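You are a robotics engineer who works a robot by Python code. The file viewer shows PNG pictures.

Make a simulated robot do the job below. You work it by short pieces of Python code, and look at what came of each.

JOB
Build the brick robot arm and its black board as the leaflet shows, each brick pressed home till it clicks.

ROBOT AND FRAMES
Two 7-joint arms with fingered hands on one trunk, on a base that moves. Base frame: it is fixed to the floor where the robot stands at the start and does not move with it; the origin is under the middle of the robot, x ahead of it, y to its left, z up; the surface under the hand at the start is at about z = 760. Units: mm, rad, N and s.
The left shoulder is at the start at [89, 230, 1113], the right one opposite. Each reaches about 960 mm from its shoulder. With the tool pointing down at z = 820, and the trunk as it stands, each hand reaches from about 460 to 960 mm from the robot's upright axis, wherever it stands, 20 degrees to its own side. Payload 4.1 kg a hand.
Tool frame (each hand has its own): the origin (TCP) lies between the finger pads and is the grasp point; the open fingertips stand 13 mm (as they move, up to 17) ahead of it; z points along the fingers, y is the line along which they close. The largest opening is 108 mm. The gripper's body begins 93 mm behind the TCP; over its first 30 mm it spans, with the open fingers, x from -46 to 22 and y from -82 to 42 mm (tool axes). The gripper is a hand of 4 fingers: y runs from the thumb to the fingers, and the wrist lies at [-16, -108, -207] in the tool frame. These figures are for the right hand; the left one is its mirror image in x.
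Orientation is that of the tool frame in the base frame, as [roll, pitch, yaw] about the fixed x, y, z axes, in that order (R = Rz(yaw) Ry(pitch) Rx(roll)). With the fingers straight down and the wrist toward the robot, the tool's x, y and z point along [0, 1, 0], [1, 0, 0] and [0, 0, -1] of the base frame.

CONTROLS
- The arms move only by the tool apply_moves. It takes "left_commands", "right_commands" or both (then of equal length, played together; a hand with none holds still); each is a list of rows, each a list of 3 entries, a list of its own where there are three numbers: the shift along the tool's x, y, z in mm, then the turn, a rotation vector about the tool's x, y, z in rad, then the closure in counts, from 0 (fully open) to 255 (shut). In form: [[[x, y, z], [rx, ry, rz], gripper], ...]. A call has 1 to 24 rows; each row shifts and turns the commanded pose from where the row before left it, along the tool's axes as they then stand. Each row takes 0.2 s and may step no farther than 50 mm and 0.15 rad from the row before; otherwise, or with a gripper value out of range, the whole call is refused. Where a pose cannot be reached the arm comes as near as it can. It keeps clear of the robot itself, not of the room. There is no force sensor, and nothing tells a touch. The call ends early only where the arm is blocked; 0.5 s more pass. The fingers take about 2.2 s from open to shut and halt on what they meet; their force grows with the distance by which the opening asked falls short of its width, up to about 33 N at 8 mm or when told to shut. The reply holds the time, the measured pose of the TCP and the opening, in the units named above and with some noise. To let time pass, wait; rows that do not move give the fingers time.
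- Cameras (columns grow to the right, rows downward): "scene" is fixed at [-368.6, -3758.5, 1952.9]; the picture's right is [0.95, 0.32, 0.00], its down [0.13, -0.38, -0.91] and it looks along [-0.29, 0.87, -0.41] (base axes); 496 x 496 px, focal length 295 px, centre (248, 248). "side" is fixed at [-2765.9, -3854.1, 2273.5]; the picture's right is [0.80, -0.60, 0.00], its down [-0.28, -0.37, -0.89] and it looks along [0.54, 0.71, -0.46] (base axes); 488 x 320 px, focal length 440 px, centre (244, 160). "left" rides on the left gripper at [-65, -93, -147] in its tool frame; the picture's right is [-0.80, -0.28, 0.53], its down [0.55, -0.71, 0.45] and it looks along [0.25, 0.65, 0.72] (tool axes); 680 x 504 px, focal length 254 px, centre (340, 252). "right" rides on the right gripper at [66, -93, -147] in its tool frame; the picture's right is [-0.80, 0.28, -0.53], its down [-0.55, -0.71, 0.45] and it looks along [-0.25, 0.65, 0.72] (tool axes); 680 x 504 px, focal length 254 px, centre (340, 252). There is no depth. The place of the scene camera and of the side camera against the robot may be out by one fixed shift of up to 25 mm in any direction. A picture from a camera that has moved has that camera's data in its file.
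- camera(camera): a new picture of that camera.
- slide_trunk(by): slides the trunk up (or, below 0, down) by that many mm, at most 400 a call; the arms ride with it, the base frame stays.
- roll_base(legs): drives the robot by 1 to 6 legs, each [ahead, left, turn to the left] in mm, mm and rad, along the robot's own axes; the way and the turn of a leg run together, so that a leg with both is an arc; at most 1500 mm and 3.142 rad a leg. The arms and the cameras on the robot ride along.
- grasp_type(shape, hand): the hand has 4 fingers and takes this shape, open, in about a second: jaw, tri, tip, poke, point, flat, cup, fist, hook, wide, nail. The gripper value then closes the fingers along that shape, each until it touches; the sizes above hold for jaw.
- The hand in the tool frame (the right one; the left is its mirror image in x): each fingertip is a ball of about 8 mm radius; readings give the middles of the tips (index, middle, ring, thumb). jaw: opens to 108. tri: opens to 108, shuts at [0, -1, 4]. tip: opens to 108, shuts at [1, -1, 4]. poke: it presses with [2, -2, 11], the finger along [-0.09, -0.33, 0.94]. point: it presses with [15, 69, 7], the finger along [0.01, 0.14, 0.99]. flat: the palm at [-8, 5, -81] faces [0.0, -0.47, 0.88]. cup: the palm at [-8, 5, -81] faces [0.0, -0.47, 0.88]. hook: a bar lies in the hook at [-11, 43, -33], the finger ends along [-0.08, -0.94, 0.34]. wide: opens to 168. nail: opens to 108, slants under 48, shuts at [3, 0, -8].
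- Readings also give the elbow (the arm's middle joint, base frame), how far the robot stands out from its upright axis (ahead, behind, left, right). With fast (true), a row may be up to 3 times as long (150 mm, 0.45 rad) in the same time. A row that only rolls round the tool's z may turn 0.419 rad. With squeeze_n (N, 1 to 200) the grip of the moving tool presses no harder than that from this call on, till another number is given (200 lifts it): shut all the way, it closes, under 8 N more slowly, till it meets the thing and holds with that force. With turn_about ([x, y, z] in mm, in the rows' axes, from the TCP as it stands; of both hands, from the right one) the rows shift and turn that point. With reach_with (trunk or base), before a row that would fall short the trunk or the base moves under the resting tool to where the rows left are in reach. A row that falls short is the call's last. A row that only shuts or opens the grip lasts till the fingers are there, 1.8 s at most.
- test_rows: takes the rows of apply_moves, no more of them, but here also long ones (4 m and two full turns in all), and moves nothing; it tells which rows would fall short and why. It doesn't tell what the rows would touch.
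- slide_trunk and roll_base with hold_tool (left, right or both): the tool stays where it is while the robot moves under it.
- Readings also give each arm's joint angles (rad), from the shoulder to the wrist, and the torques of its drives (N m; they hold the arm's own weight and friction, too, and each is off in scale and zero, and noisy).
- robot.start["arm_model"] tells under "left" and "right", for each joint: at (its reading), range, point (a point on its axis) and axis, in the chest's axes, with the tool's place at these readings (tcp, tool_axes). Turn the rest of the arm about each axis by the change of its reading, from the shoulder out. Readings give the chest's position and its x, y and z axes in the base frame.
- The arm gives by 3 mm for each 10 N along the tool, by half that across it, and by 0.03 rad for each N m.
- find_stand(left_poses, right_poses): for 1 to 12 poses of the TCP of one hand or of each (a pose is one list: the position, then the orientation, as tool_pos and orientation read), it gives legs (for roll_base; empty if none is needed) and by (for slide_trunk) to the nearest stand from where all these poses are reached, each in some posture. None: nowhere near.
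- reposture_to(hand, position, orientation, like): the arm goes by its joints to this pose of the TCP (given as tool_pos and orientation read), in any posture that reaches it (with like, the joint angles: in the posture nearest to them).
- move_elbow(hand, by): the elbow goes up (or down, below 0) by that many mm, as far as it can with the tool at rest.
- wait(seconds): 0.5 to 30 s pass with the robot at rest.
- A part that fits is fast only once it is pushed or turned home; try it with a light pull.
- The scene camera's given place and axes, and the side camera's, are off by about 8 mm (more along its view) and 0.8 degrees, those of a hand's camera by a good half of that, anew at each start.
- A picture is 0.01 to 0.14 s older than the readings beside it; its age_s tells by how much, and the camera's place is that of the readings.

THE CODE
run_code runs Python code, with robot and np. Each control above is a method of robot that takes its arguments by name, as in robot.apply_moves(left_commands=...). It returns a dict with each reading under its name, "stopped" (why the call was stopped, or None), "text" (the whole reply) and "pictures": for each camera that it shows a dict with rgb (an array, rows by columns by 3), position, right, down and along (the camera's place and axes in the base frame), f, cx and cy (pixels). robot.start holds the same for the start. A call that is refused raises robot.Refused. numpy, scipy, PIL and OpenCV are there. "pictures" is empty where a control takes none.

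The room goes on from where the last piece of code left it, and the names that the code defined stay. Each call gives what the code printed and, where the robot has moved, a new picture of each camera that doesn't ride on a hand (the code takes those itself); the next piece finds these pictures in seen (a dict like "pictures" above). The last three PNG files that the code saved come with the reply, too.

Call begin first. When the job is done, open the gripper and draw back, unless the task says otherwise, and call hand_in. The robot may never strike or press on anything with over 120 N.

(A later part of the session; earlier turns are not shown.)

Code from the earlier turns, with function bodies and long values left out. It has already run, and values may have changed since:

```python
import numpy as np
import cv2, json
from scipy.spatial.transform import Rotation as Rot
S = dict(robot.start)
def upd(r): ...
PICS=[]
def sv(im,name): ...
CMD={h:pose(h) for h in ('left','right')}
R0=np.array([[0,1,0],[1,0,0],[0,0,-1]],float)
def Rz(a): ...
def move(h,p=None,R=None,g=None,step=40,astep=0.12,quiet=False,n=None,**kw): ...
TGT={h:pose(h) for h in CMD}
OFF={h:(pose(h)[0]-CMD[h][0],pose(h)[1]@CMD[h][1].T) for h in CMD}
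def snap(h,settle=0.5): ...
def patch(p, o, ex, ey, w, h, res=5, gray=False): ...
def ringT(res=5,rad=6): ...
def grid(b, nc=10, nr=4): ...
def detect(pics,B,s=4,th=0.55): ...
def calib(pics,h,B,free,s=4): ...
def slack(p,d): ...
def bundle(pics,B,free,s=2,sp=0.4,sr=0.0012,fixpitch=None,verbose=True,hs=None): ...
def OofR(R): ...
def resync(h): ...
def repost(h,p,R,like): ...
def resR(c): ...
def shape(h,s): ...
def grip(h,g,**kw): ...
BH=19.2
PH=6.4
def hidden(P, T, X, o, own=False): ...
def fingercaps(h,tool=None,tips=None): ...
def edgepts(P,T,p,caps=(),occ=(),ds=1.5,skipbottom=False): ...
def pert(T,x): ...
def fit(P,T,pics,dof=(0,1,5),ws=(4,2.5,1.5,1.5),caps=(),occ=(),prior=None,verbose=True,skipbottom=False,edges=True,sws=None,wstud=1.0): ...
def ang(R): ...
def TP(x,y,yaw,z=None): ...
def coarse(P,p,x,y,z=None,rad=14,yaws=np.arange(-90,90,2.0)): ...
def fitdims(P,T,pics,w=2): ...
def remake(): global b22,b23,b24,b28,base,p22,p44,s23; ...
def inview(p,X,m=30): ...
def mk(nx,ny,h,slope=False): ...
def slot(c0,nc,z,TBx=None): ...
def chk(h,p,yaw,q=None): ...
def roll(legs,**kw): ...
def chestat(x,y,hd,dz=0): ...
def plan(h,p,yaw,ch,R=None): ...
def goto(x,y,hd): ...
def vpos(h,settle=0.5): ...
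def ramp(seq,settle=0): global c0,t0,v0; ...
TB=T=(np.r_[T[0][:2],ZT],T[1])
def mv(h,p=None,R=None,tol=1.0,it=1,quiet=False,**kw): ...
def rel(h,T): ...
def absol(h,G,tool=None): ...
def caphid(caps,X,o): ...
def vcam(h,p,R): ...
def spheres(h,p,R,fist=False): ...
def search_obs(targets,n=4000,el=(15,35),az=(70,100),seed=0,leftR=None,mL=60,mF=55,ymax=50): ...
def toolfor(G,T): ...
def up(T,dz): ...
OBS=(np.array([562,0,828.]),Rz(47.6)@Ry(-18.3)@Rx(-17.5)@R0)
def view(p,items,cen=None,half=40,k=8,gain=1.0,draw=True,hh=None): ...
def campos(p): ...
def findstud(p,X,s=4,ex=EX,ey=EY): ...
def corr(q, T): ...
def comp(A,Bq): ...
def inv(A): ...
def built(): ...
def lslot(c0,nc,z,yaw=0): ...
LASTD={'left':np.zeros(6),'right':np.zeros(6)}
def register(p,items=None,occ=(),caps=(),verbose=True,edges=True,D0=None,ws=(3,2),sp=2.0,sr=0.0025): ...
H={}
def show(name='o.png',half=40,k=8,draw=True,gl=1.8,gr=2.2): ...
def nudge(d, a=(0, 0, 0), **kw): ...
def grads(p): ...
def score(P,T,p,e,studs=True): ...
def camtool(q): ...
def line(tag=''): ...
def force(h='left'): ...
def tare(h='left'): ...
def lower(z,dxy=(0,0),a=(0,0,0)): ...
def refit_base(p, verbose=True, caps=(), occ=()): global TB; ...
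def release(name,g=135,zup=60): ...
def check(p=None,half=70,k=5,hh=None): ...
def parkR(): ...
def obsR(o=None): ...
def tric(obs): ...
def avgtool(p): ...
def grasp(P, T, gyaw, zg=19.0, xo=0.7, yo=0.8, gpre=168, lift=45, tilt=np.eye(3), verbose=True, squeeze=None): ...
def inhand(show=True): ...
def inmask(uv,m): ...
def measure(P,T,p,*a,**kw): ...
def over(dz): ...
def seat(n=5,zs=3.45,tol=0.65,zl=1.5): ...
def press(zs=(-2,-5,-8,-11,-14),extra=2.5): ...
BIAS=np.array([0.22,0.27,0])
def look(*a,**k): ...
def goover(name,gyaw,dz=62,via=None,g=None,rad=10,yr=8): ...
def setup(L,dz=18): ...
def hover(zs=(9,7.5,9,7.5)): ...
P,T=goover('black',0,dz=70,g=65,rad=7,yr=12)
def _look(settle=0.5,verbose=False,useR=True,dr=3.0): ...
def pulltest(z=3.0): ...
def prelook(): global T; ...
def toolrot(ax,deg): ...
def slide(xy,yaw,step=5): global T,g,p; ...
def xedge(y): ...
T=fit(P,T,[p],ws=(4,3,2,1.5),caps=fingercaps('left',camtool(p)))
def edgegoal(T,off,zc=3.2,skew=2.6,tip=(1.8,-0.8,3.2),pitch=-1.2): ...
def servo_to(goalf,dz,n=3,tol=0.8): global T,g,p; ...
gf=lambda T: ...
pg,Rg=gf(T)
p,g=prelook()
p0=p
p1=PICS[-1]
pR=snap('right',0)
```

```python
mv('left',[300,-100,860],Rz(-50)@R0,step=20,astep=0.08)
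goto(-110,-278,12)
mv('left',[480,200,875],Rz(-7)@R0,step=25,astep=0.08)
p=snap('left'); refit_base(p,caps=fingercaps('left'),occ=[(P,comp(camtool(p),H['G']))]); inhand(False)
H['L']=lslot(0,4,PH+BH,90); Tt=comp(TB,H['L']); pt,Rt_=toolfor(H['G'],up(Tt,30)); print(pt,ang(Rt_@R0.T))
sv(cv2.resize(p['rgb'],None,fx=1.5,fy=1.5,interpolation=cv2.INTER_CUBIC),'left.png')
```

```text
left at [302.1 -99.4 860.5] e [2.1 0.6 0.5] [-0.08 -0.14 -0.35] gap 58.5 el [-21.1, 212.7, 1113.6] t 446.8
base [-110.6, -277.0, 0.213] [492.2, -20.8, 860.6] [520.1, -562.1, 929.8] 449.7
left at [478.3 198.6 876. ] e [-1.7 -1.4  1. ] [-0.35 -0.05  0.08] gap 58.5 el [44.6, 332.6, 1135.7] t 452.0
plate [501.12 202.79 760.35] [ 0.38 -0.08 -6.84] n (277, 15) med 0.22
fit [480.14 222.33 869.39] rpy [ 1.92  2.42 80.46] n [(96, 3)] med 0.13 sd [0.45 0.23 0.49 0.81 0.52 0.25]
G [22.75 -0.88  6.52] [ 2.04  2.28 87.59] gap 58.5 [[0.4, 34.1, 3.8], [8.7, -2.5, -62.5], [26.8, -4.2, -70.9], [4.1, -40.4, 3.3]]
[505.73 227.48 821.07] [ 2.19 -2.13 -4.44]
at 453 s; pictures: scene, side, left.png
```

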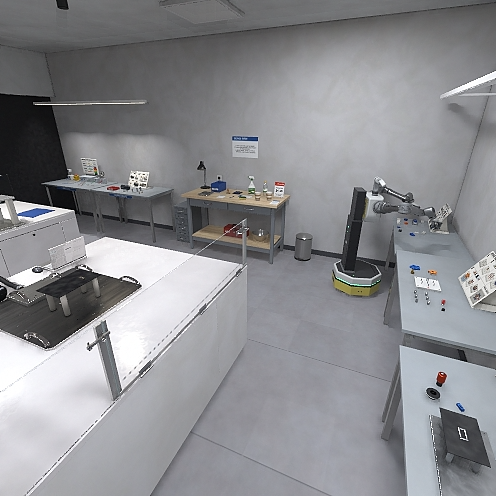

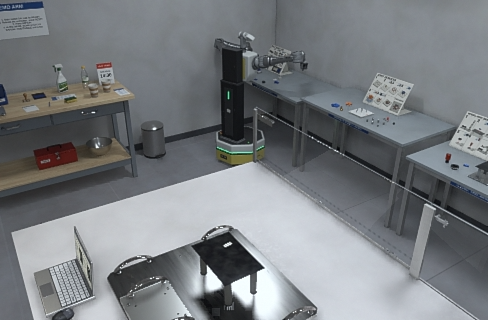

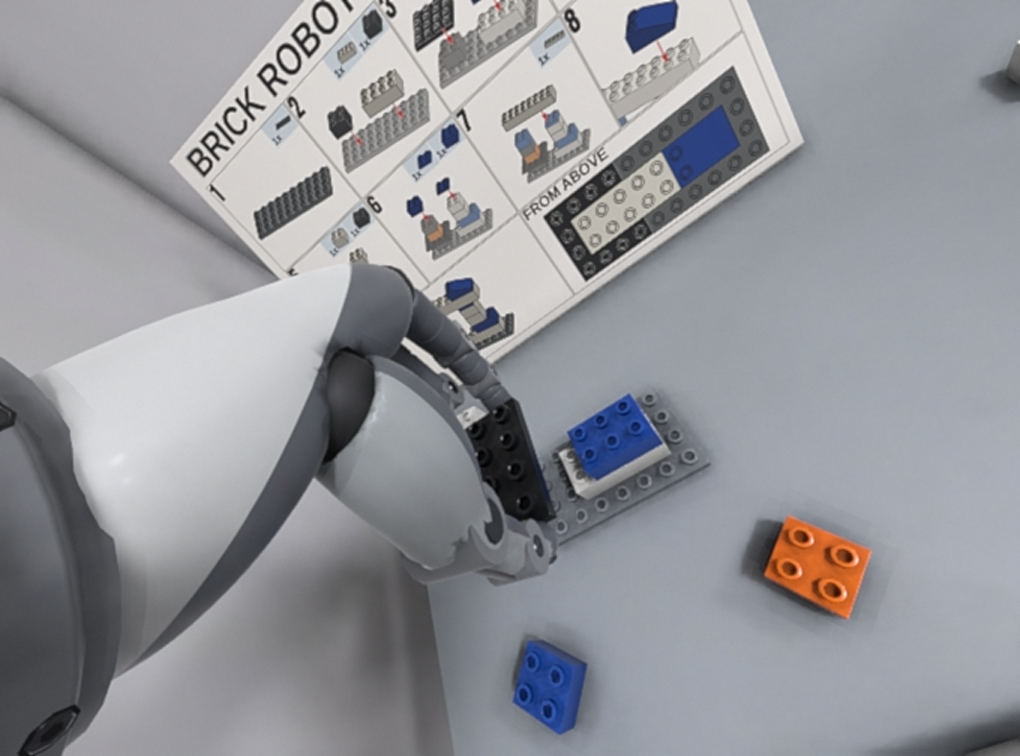

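```python
def setup(L,dz=18,dO=None,half=50,k=7):
    H['L']=L; over(50); dO=np.array([0,0,L[0][2]-6.4] if dO is None else dO,float); obsR((OBS[0]+dO,OBS[1])); over(dz)
    LASTD['right']=np.zeros(6); q=register(snap('right',1.0),occ=[(H['P'],absol('left',H['G']))],caps=fingercaps('left'),ws=(5,3,2)); LASTD['right']=q['D']
    look(verbose=True); look(); line(); show(half=half,k=k,gl=1.4,gr=1.7)
setup(lslot(0,4,PH+BH,90),half=58,k=6)
```

```text
left at [506.7 228.6 842.7] e [0.97 1.12 1.63] [ 0.28  0.07 -0.16] gap 58.9 el [61.0, 332.8, 1109.4] t 454.7
right at [565.3   0.2 845. ] e [ 3.3  0.2 -2.2] [-0.27 -0.08 -0.26] gap 0.4 el [402.1, -428.9, 1036.1] t 459.9
left at [507.4 229.1 809.9] e [1.67 1.62 0.83] [ 0.04  0.03 -0.1 ] gap 58.9 el [63.2, 329.4, 1092.6] t 460.5
reg right [-2.62  1.73  0.05] [-0.02 -0.16  0.09] n (409, 20) med 0.28
reg left [-1.25  0.71  0.18] [-0.05 -0.07  0.15] n (317, 17) med 0.35
fit [506.36 251.04 804.55] rpy [-0.62  0.75 83.55] n [(95, 3)] med 0.23 sd [0.38 0.26 0.3  0.85 0.42 0.26]
reg right [-2.35  1.68  0.01] [-0.02 -0.14  0.14] n (398, 20) med 0.32
depth 1.25 [0.47 0.47 0.49 0.5  0.52 0.54 0.56 0.58 0.6  0.62 0.65 0.7  0.76 0.82 0.88 0.93 0.96 0.98 0.99 0.98 0.95 0.91 0.86 0.8  0.74]
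fit [506.93 251.32 803.73] rpy [-1.09  1.01 83.15] n [(95, 3), (96, 9)] med 0.25 sd [0.08 0.09 0.1  0.2  0.24 0.16]
 e [-0.19  0.56 18.33] ang [-1.17 -0.83  0.21] aim None G [22.78 -0.41  7.4 ] sc 1.01 gap 58.6 t 462.5
at 462 s; pictures: scene, side, o.png
```

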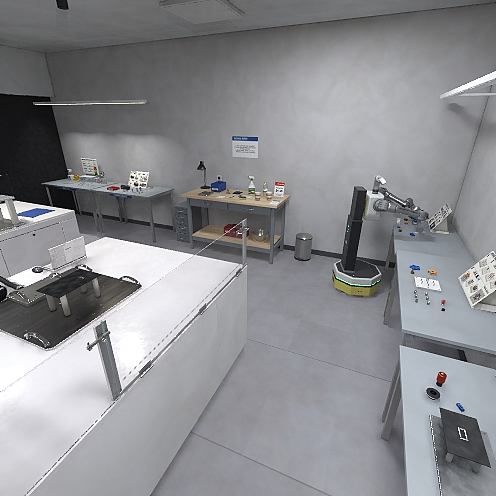

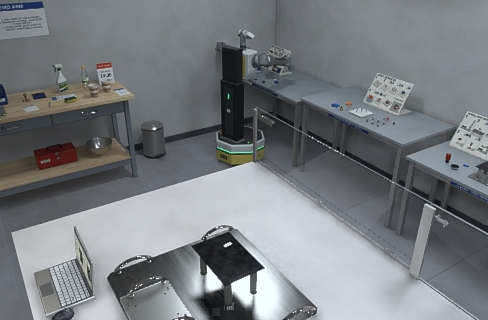

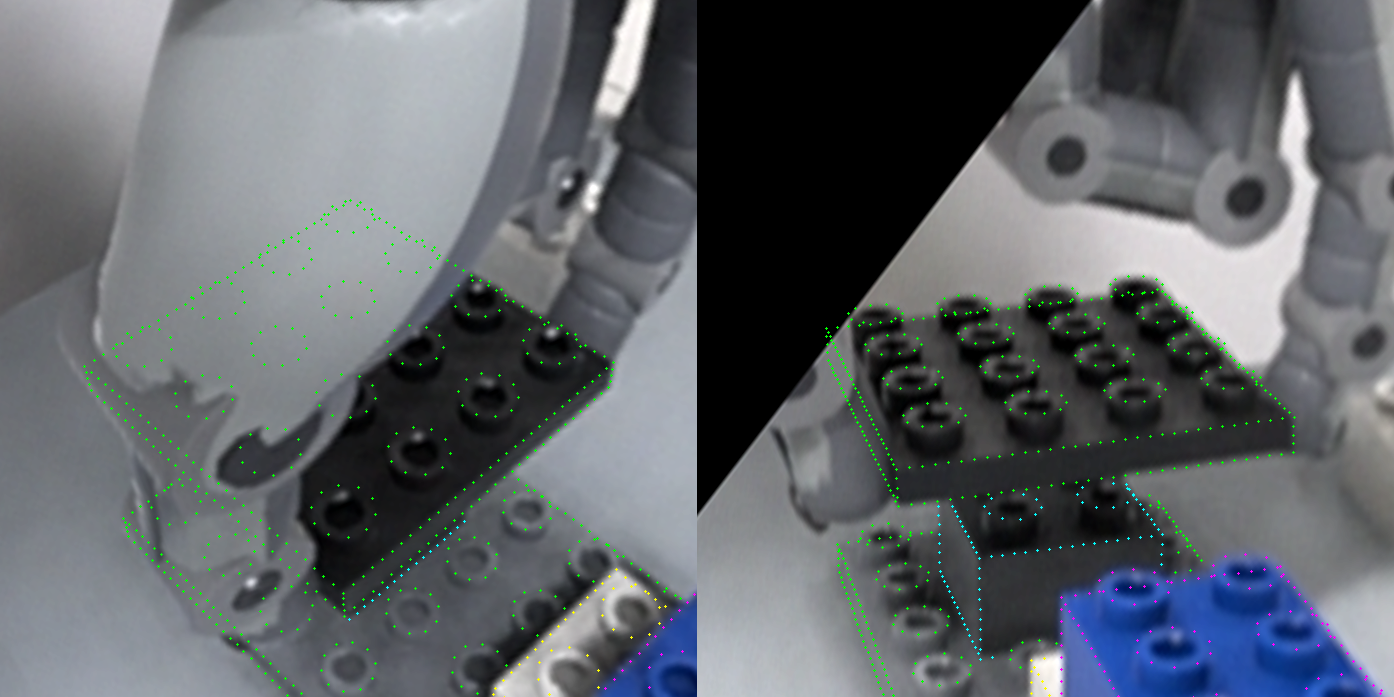

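```python
def hover(zs=(9,7.5,9,7.5),zl=1.5):
    e,ea=look(); H['aim']=e.copy(); aa=ea.copy(); line('start')
    for i,z in enumerate(zs):
        nudge(np.array([0,0,z])-H['aim'],-aa); H['aim']=np.array([0,0,z],float)
        e,ea=look(); k=max(0.45,1/(i+1.6))
        H['aim']=H['aim']+k*(e-H['aim']); aa=k*ea; line()
    nudge(np.array([0,0,6])-H['aim'],-aa); H['aim']=np.array([0,0,6.]); look(); line(); tare()
    lower(zl,-0.45*H['e'][:2],[0,0,-0.4*H['ea'][2]])
hover(zl=3.0); show(half=58,k=6,gl=1.6,gr=1.9)
```

```text
start e [-0.15  0.6  18.28] ang [-1.21 -0.88  0.17] aim [-0.15  0.6  18.28] G [22.82 -0.37  7.45] sc 1.02 gap 58.6 t 463.0
 e [ 0.79 -1.92  8.85] ang [-0.33  0.06 -0.05] aim [ 0.49 -1.2   8.91] G [22.64 -1.01  6.8 ] sc 1.01 gap 59.4 t 464.9
 e [ 0.72 -0.87  6.54] ang [ 0.15 -0.28 -0.05] aim [ 0.32 -0.39  7.07] G [22.71 -0.8   7.06] sc 1.0 gap 59.4 t 466.2
 e [ 0.5  -0.1   8.35] ang [0.15 0.05 0.01] aim [ 0.22 -0.05  8.71] G [22.68 -0.76  6.87] sc 1.03 gap 58.8 t 467.4
 e [0.3  0.61 6.93] ang [0.17 0.07 0.03] aim [0.13 0.28 7.24] G [22.68 -0.83  6.83] sc 1.0 gap 58.8 t 468.6
 e [-0.48  1.05  6.01] ang [ 0.17 -0.16 -0.03] aim [0. 0. 6.] G [22.8  -0.67  7.22] sc 0.99 gap 58.8 t 469.8
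 e [-1.4   0.3   4.91] ang [ 4.87  0.04 -0.65] aim [ 0.22 -0.47  3.  ] G [22.68 -0.94  5.15] sc 0.98 gap 59.2 t 471.0
     F [1.92 0.67 0.07]
at 471 s; pictures: scene, side, o.png
```

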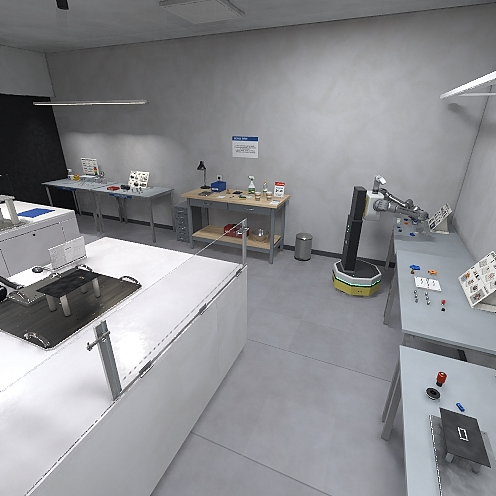

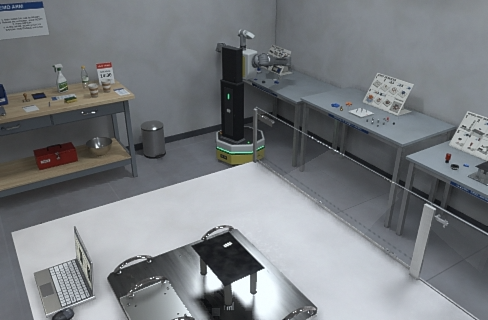

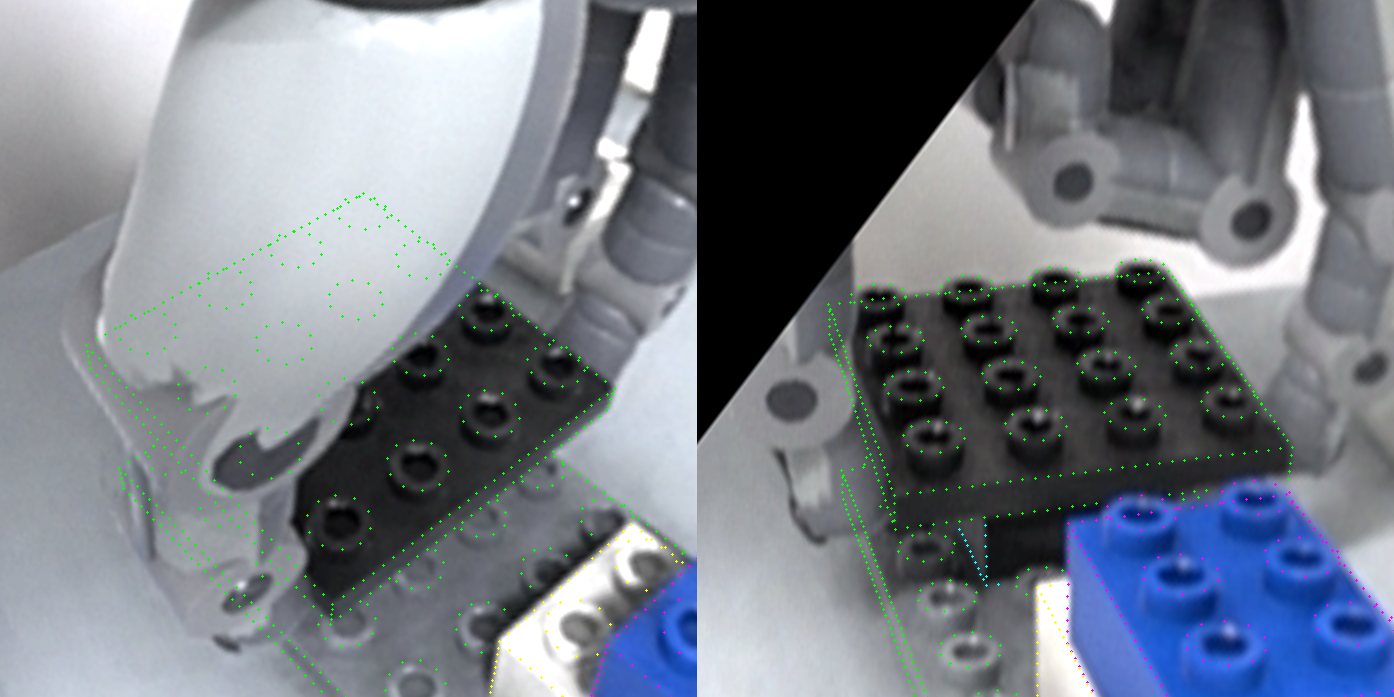

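```python
def relz(dz,dxy=(0,0),a=(0,0,0)): lower(H['aim'][2]+dz,dxy,a)
relz(3.5,[0.9,-0.2],[-4.0,0,0.3])
for i in range(4):
    e,ea=H['e'],H['ea']
    if np.linalg.norm(e[:2])<0.55 and e[2]<5.6 and np.abs(ea).max()<1.2: break
    zt=5.0 if e[2]>5.8 else 6.3
    relz(zt-e[2],-0.7*e[:2],-0.7*ea)
```

```text
e [ 0.09 -1.1   6.23] ang [-4.33  0.18 -0.45] aim [ 1.12 -0.67  6.5 ] G [22.34 -0.94  6.89] sc 0.87 gap 59.2 t 472.2
     F [-0.79  0.94  0.36]
 e [ 0.15 -0.17  4.33] ang [-1.26 -0.2  -0.1 ] aim [1.05 0.1  5.27] G [22.4  -0.77  7.  ] sc 1.03 gap 59.2 t 473.5
     F [ 2.87  0.67 -0.89]
 e [0.07 0.04 6.16] ang [-0.65  0.27 -0.05] aim [0.95 0.21 7.24] G [22.36 -0.88  7.01] sc 1.02 gap 59.3 t 474.7
     F [0.45 0.44 0.09]
 e [0.88 0.08 4.58] ang [ 0.06 -0.26 -0.17] aim [0.9  0.19 6.09] G [22.38 -0.77  7.04] sc 1.04 gap 59.2 t 475.9
     F [ 2.15  0.11 -0.5 ]
 e [-0.28  0.61  6.06] ang [-0.08 -0.36 -0.1 ] aim [0.28 0.13 7.8 ] G [22.43 -0.73  7.36] sc 0.97 gap 59.4 t 477.1
     F [0.17 0.1  0.17]
at 477 s; pictures: scene, side
```

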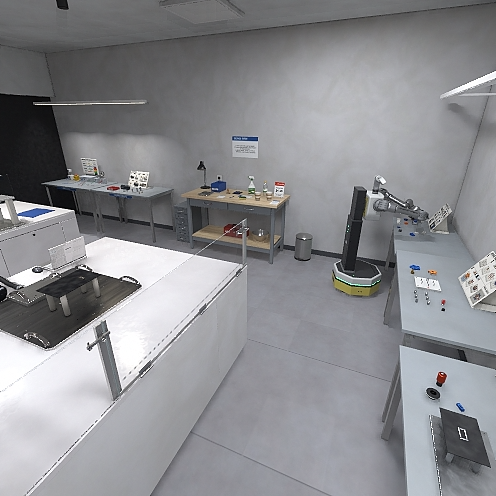

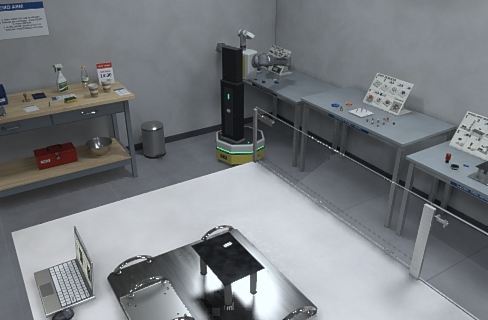

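```python
for i in range(8):
    e,ea=H['e'],H['ea']
    if np.linalg.norm(e[:2])<0.45 and e[2]<4.0 and np.abs(ea).max()<2.5: break
    if e[2]>5.3: relz(3.6-e[2],-0.6*e[:2],[0,-0.5*ea[1],-0.5*ea[2]])
    elif np.linalg.norm(e[:2])<0.45: relz(-1.1)
    else: relz(2.4,-0.6*e[:2],[0,0,-0.5*ea[2]])
show(half=58,k=6,gl=1.6,gr=1.9)
```

```text
e [0.56 0.65 3.92] ang [-0.1   0.25  0.47] aim [ 0.45 -0.24  5.34] G [22.37 -0.73  6.99] sc 1.03 gap 59.3 t 478.4
     F [ 2.64  0.11 -1.38]
 e [-0.05 -0.87  6.35] ang [-0.54  0.38 -0.1 ] aim [ 0.12 -0.63  7.74] G [22.33 -0.84  7.01] sc 0.98 gap 59.2 t 479.7
     F [-1.72  0.15  1.09]
 e [ 0.39 -0.48  3.93] ang [ 1.06 -0.06 -0.04] aim [ 0.15 -0.11  4.99] G [22.36 -0.86  6.35] sc 1.03 gap 59.2 t 480.9
     F [ 2.75  0.29 -1.19]
 e [-0.51  0.42  6.17] ang [-0.37  0.05  0.02] aim [-0.08  0.18  7.39] G [22.27 -0.86  6.8 ] sc 0.97 gap 59.3 t 482.1
     F [ 0.37  0.54 -0.03]
 e [-0.17  0.65  4.25] ang [ 1.35 -0.38  0.52] aim [ 0.22 -0.07  4.82] G [22.74 -0.74  6.48] sc 1.0 gap 59.4 t 483.4
     F [ 1.16  0.26 -0.14]
 e [-0.9   0.16  5.29] ang [-0.24 -0.28  0.57] aim [ 0.33 -0.46  7.22] G [22.69 -0.76  7.16] sc 0.95 gap 59.4 t 484.6
     F [0.61 0.88 0.23]
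 e [-0.54  0.39  8.  ] ang [-0.46  0.13 -0.15] aim [ 0.86 -0.56  9.62] G [22.52 -0.64  7.21] sc 1.03 gap 58.9 t 485.8
     F [ 3.65  0.58 -1.35]
 e [-0.27  0.77  4.08] ang [ 0.93 -0.   -0.17] aim [ 1.19 -0.79  5.22] G [22.67 -0.71  6.89] sc 0.99 gap 58.9 t 487.0
     F [ 2.2   0.08 -0.58]
at 487 s; pictures: scene, side, o.png
```

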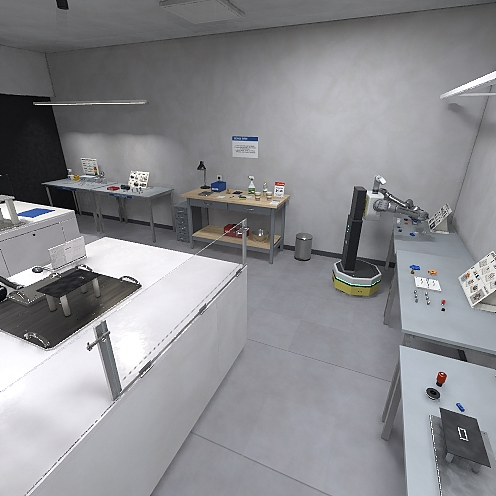

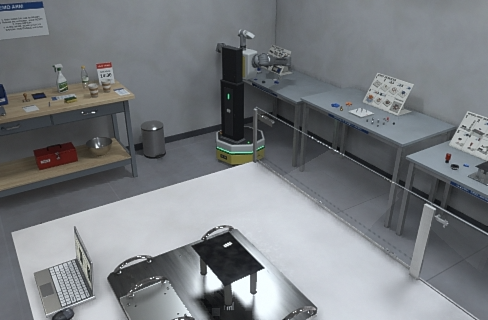

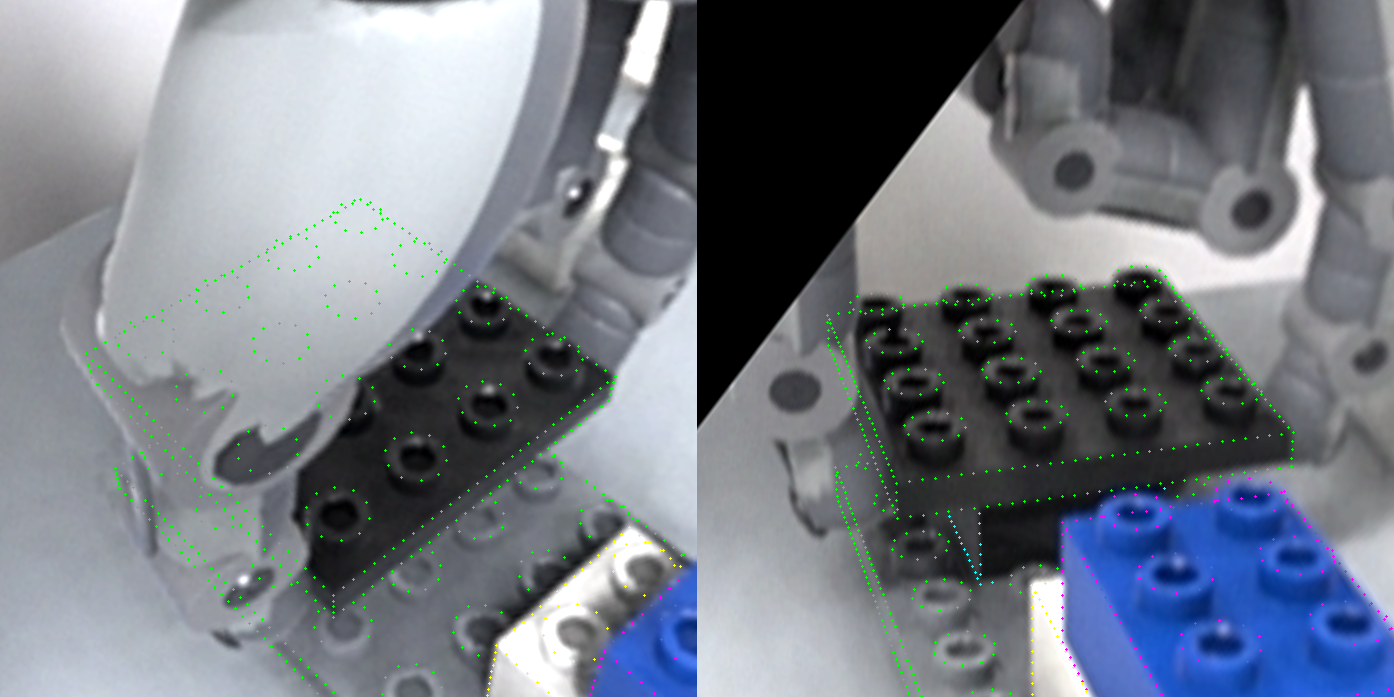

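```python
grip('left',255,squeeze_n=4); grip('left',104); grip('left',75,squeeze_n=200); upd(robot.wait(seconds=0.5))
Tfree=H['T']
move('left',CMD['left'][0]+[0,0,30],step=8,quiet=True); TGT['left']=(CMD['left'][0]+OFF['left'][0],OFF['left'][1]@CMD['left'][1])
Tt=comp(TB,H['L']); Rg=TB[1]@R0@toolrot('x',-1.2)
mv('left',Tt[0]+[0,0,50],Rg); shape('left','tri'); grip('left',76)
def free(P,T,L,verbose=True,half=58,k=6):
    pL=snap('left'); caps=fingercaps('left',camtool(pL)); qL=register(pL,occ=[(P,T)],caps=caps,verbose=False); caps=fingercaps('left',camtool(qL))
    qR=register(snap('right',0),occ=[(P,T)],caps=caps,verbose=False,D0=LASTD['right']); LASTD['right']=qR['D']
    T=fit(P,T,[qL,qR],dof=range(6),caps=caps,occ=built()[1:],prior=[2,2,2,3,3,3],ws=(3,2,1.5,1.25),verbose=False)
    Tt=comp(TB,L); H['e']=TB[1].T@(T[0]-Tt[0])-BIAS; H['ea']=np.degrees(TB[1].T@Rot.from_matrix(T[1]@Tt[1].T).as_rotvec()); H['T']=T; H['qs']=[qL,qR]; H['tool']=camtool(qL)
    if verbose: print('free part e',H['e'],'ang',H['ea'],'tool in part',T[1].T@(H['tool'][0]-T[0]),'F',force())
    return T
Tfree=free(P,Tfree,H['L']); show(half=58,k=6,gl=1.6,gr=1.9)
```

```text
left at [506.8 251.  834.1] e [-0.04  0.55 -1.3 ] [ 0.05 -0.04  0.27] gap 77.6 el [59.6, 332.6, 1109.3] t 491.7
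free part e [-0.23 -0.46  3.61] ang [-0.04  0.46 -0.22] tool in part [ 0.69  0.16 43.92] F [ 0.02 -0.16  0.29]
at 495 s; pictures: scene, side, o.png
```

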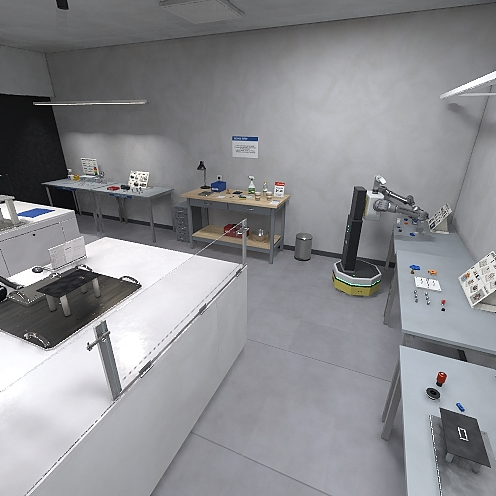

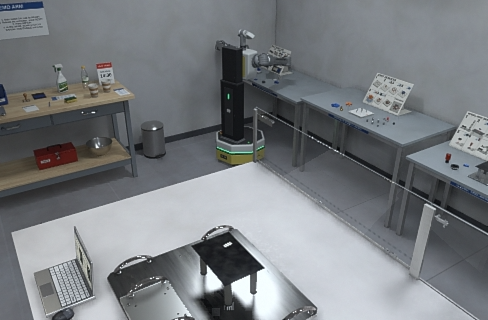

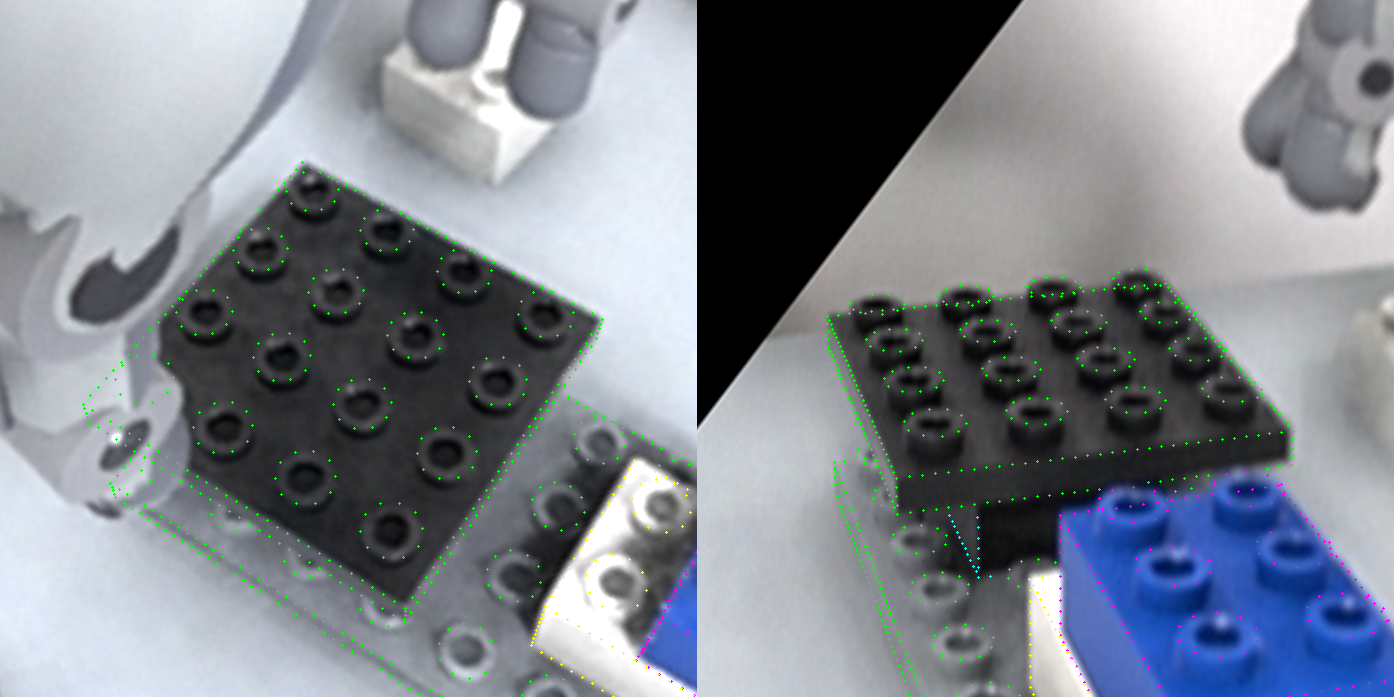

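```python
mv('left',Tt[0]+[0,0,65],TB[1]@R0); shape('left','poke'); upd(robot.wait(seconds=0.5)); print(S['left_fingertips'],S['left_finger_gap'])
tip=np.array(S['left_fingertips'][0])
mv('left',Tt[0]+[0,0,3.6+PH+4.5+4.7+10]-TB[1]@R0@tip,TB[1]@R0,step=10)
Tfree=free(P,Tfree,H['L']); print('tip in part',TB[1].T@(H['tool'][0]+H['tool'][1]@tip-Tfree[0])); show(half=58,k=6,gl=1.6,gr=1.9)
```

```text
left at [506.8 249.8 848.7] e [-0.04 -0.65 -1.7 ] [-0.05  0.04 -0.14] gap 74.6 el [64.4, 331.3, 1120.7] t 495.5
[[-3.0, 0.7, 2.9], [9.0, -3.9, -51.6], [26.2, -8.9, -59.0], [-5.4, -3.1, -43.5]] 0.0
left at [505.3 252.9 819.5] e [-1.2  -0.61  2.  ] [-0.05  0.04 -0.14] gap 0.0 el [64.8, 329.8, 1103.1] t 498.8
free part e [-0.12 -0.19  3.56] ang [ 0.22  0.28 -0.16] tool in part [ 2.88  1.42 29.73] F [ 0.31 -0.47 -0.38]
tip in part [-0.57 -0.25 26.86]
at 499 s; pictures: scene, side, o.png
```

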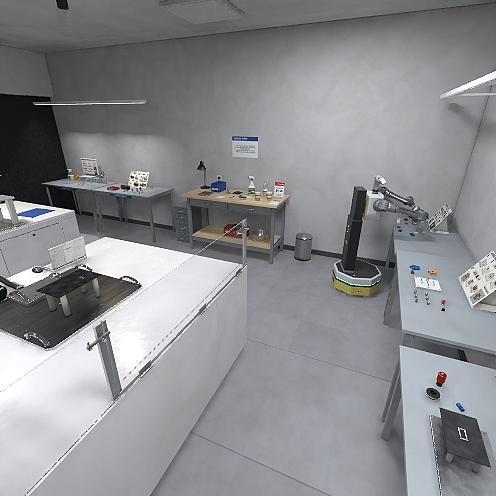

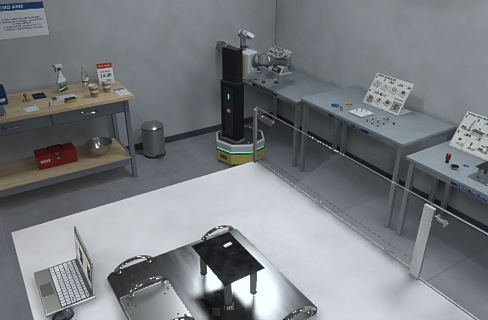

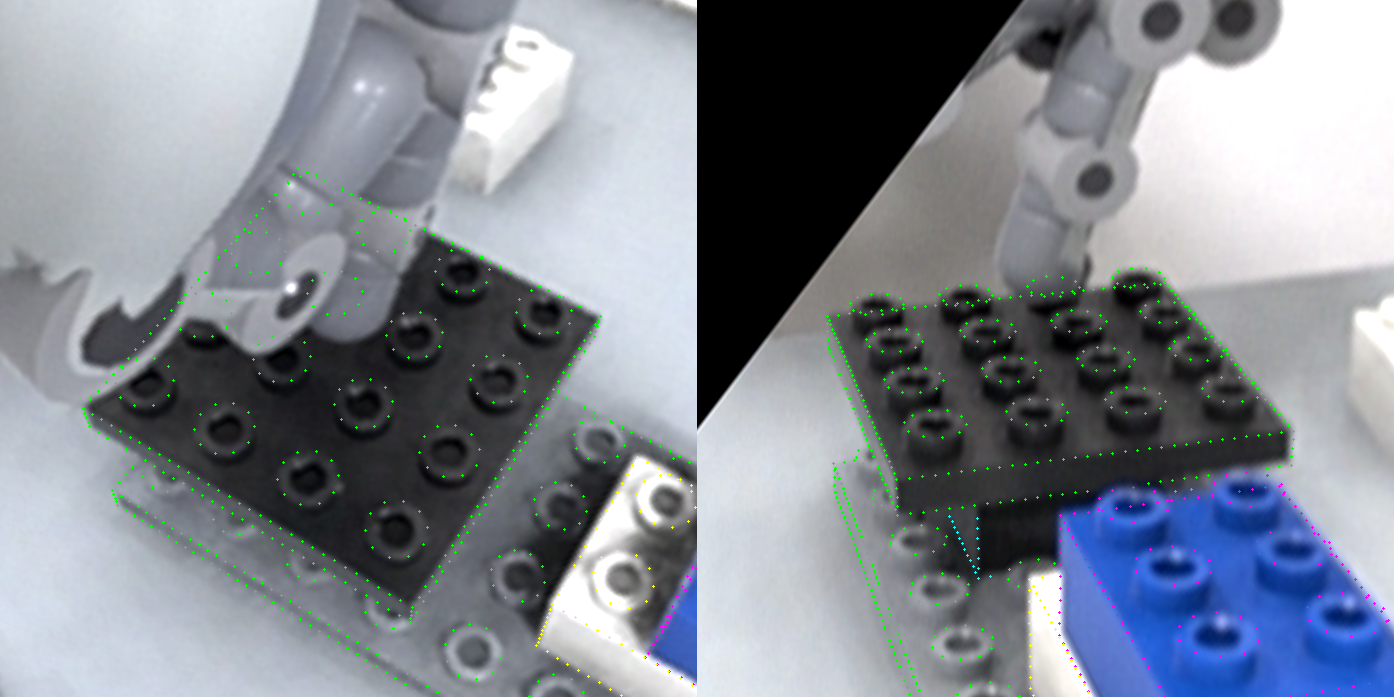

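```python
def poke_step(d):
    global Tfree
    move('left',CMD['left'][0]+TB[1]@np.array(d,float),step=3,quiet=True); Tfree=free(P,Tfree,H['L']); print('    tip',S['left_fingertips'][0])
poke_step([-2,0.2,-7]); tare()
for i in range(7):
    poke_step([0,0,-2.5])
    if H['e'][2]<0.6 or np.abs(H['ea']).max()>3 or force()[2]>22: break
show(half=58,k=6,gl=1.6,gr=1.9)
```

```text
free part e [-0.11 -0.12  3.69] ang [ 0.47  0.32 -0.14] tool in part [ 2.65  2.98 20.8 ] F [-0.76 -0.9   0.17]
    tip [-1.8, 0.1, 2.6]
free part e [-0.16 -0.22  3.64] ang [ 0.24  0.02 -0.07] tool in part [ 2.58  2.55 18.65] F [ 2.85 -0.07 -1.03]
    tip [-1.8, 0.1, 2.6]
free part e [-0.24 -0.26  3.29] ang [ 0.36 -0.11 -0.09] tool in part [ 3.27  1.17 17.6 ] F [2.88 0.94 1.36]
    tip [-3.1, -0.1, 3.6]
free part e [-0.2  -0.04  2.57] ang [ 2.04  1.86 -0.03] tool in part [ 3.11  1.65 17.9 ] F [1.11 1.13 5.76]
    tip [-3.6, -0.3, 3.9]
free part e [-0.27  0.    1.91] ang [ 2.79  5.56 -0.07] tool in part [ 2.96  2.43 17.53] F [0.74 1.1  7.43]
    tip [-3.2, 0.6, 2.9]
at 505 s; pictures: scene, side, o.png
```

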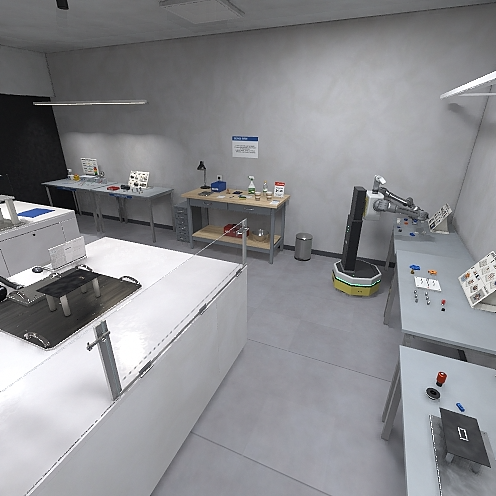

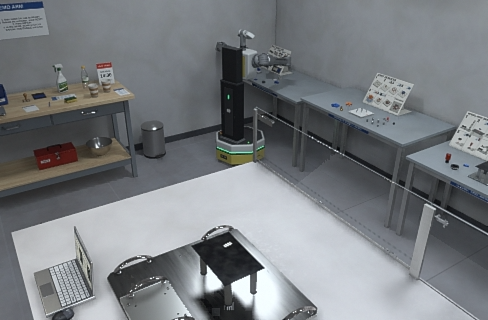

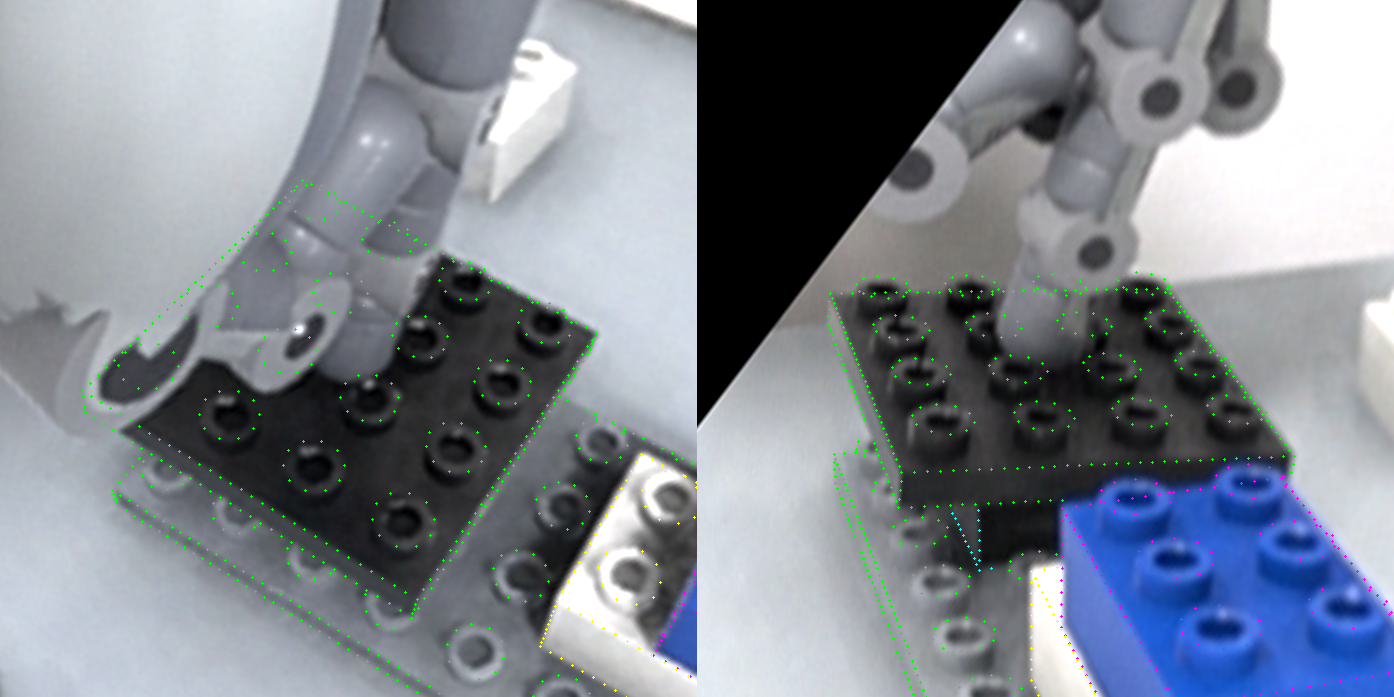

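```python
poke_step([0,0,11]); poke_step([-8,3,0]); tare()
poke_step([0,0,-5])
for i in range(7):
    poke_step([0,0,-2.5])
    if H['e'][2]<0.5 or np.abs(H['ea']).max()>7 or force()[2]>20: break
show(half=58,k=6,gl=1.6,gr=1.9)
```

```text
free part e [-0.09 -1.    2.96] ang [ 2.91  5.47 -0.24] tool in part [ 3.7   6.61 21.15] F [ 1.91  1.75 -0.79]
    tip [-3.2, 0.9, 3.6]
free part e [-0.49 -1.38  2.54] ang [ 2.29  5.35 -0.29] tool in part [ 6.13 12.25 20.64] F [0.74 0.5  0.78]
    tip [-3.2, 0.9, 3.6]
free part e [ 0.51 -1.02  2.57] ang [ 2.13  1.84 -0.65] tool in part [ 6.28 10.58 18.1 ] F [-0.64 -0.47  3.49]
    tip [-3.4, -0.8, 2.5]
free part e [ 0.33 -0.13  2.34] ang [ 2.11 -1.   -0.44] tool in part [ 5.64 10.27 18.92] F [ 0.95 -0.07  3.84]
    tip [-3.3, -0.3, 2.1]
free part e [ 0.8  -0.7   1.29] ang [-0.02 -0.78 -0.83] tool in part [ 5.24 11.78 19.84] F [-0.55 -0.24  8.8 ]
    tip [-2.9, 1.0, 3.7]
free part e [ 0.54 -0.43  2.01] ang [ 1.95 -0.94 -0.34] tool in part [ 5.51 11.32 19.18] F [-1.18  1.32 13.39]
    tip [-2.3, -0.3, 3.1]
free part e [ 0.83 -0.72  1.23] ang [ 0.56 -0.86 -0.88] tool in part [ 5.32 10.83 19.9 ] F [-0.09  0.5  18.59]
    tip [-1.9, -0.3, 3.1]
free part e [-0.09 -0.39 -0.11] ang [-0.03 -0.65 -0.51] tool in part [ 4.83  9.23 20.53] F [ 0.81  0.99 23.03]
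    tip [-1.9, -0.3, 3.1]
at 514 s; pictures: scene, side, o.png
```

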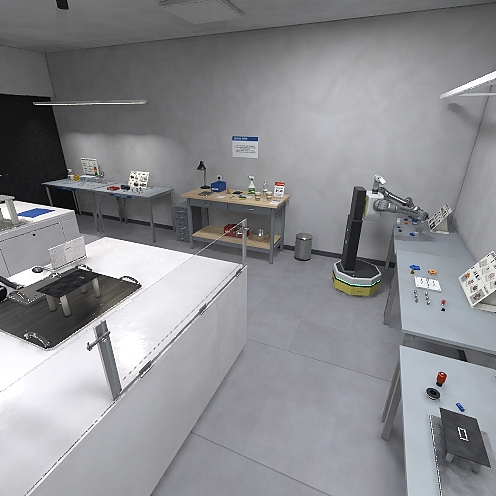

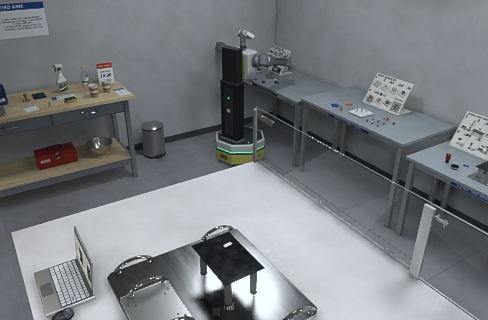

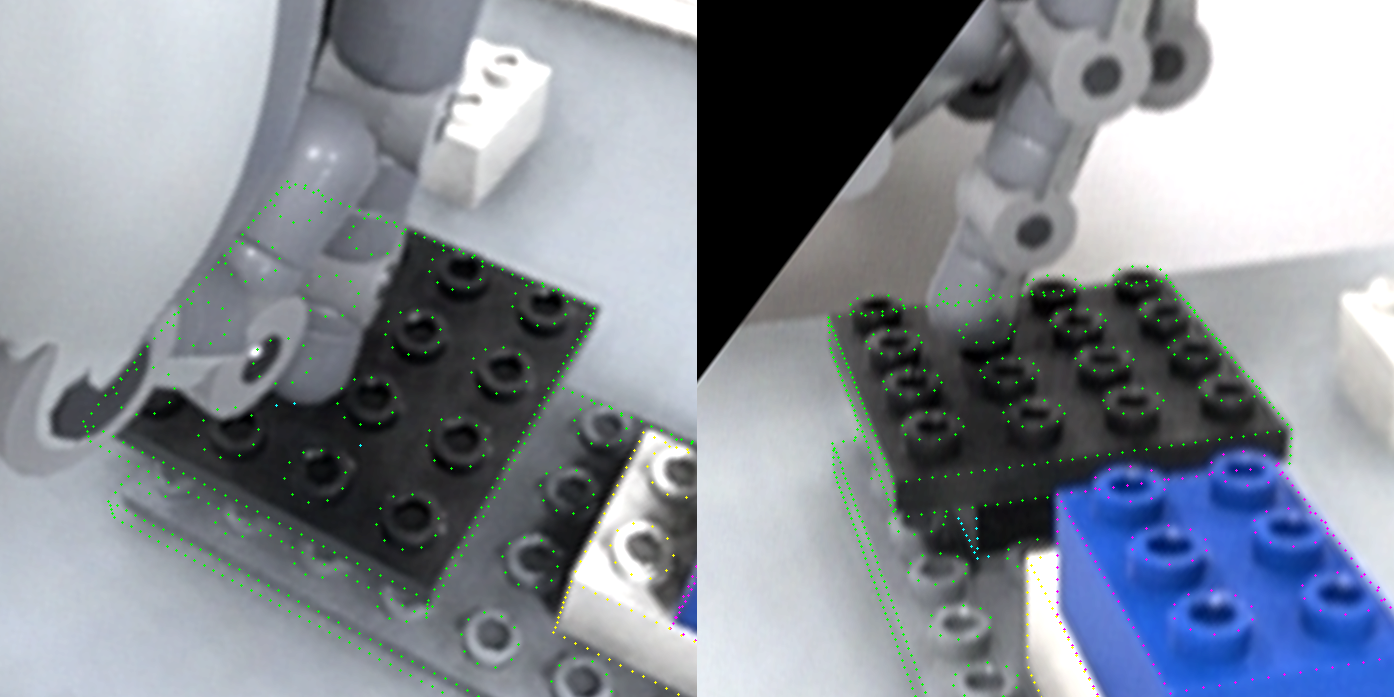

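```python
move('left',CMD['left'][0]+[0,0,55],step=10,quiet=True); TGT['left']=(CMD['left'][0]+OFF['left'][0],OFF['left'][1]@CMD['left'][1])
shape('left','tri'); mv('left',Tt[0]+[0,45,60],TB[1]@R0)
p=snap('left'); refit_base(p,caps=fingercaps('left'),occ=[(P,comp(TB,H['L']))]); LASTD['right']=register(snap('right',0),occ=[(P,comp(TB,H['L']))],ws=(5,3,2),D0=LASTD['right'])['D']
Tfree=free(P,comp(TB,H['L']),H['L']); Tfree=free(P,Tfree,H['L']); show(half=58,k=6,gl=1.6,gr=1.9)
```

```text
left at [506.6 294.8 846.1] e [-0.24 -0.65  0.7 ] [-0.   -0.03 -0.25] gap 104.4 el [57.4, 331.5, 1117.3] t 517.8
plate [506.93 200.08 750.93] [-2.   -6.34 -6.44] n (296, 1) med 0.65
reg right [ 9.83 -8.35  0.77] [-0.02 -0.13  3.09] n (363, 16) med 0.28
free part e [ 0.35  1.67 -1.1 ] ang [ 0.03 -0.34 -0.43] tool in part [43.67 13.21 57.85] F [-1.13 -0.57 -0.8 ]
free part e [ 0.27  1.25 -0.88] ang [-0.02 -0.35 -0.4 ] tool in part [44.09 12.77 56.2 ] F [-0.89  0.34 -1.1 ]
at 519 s; pictures: scene, side, o.png
```

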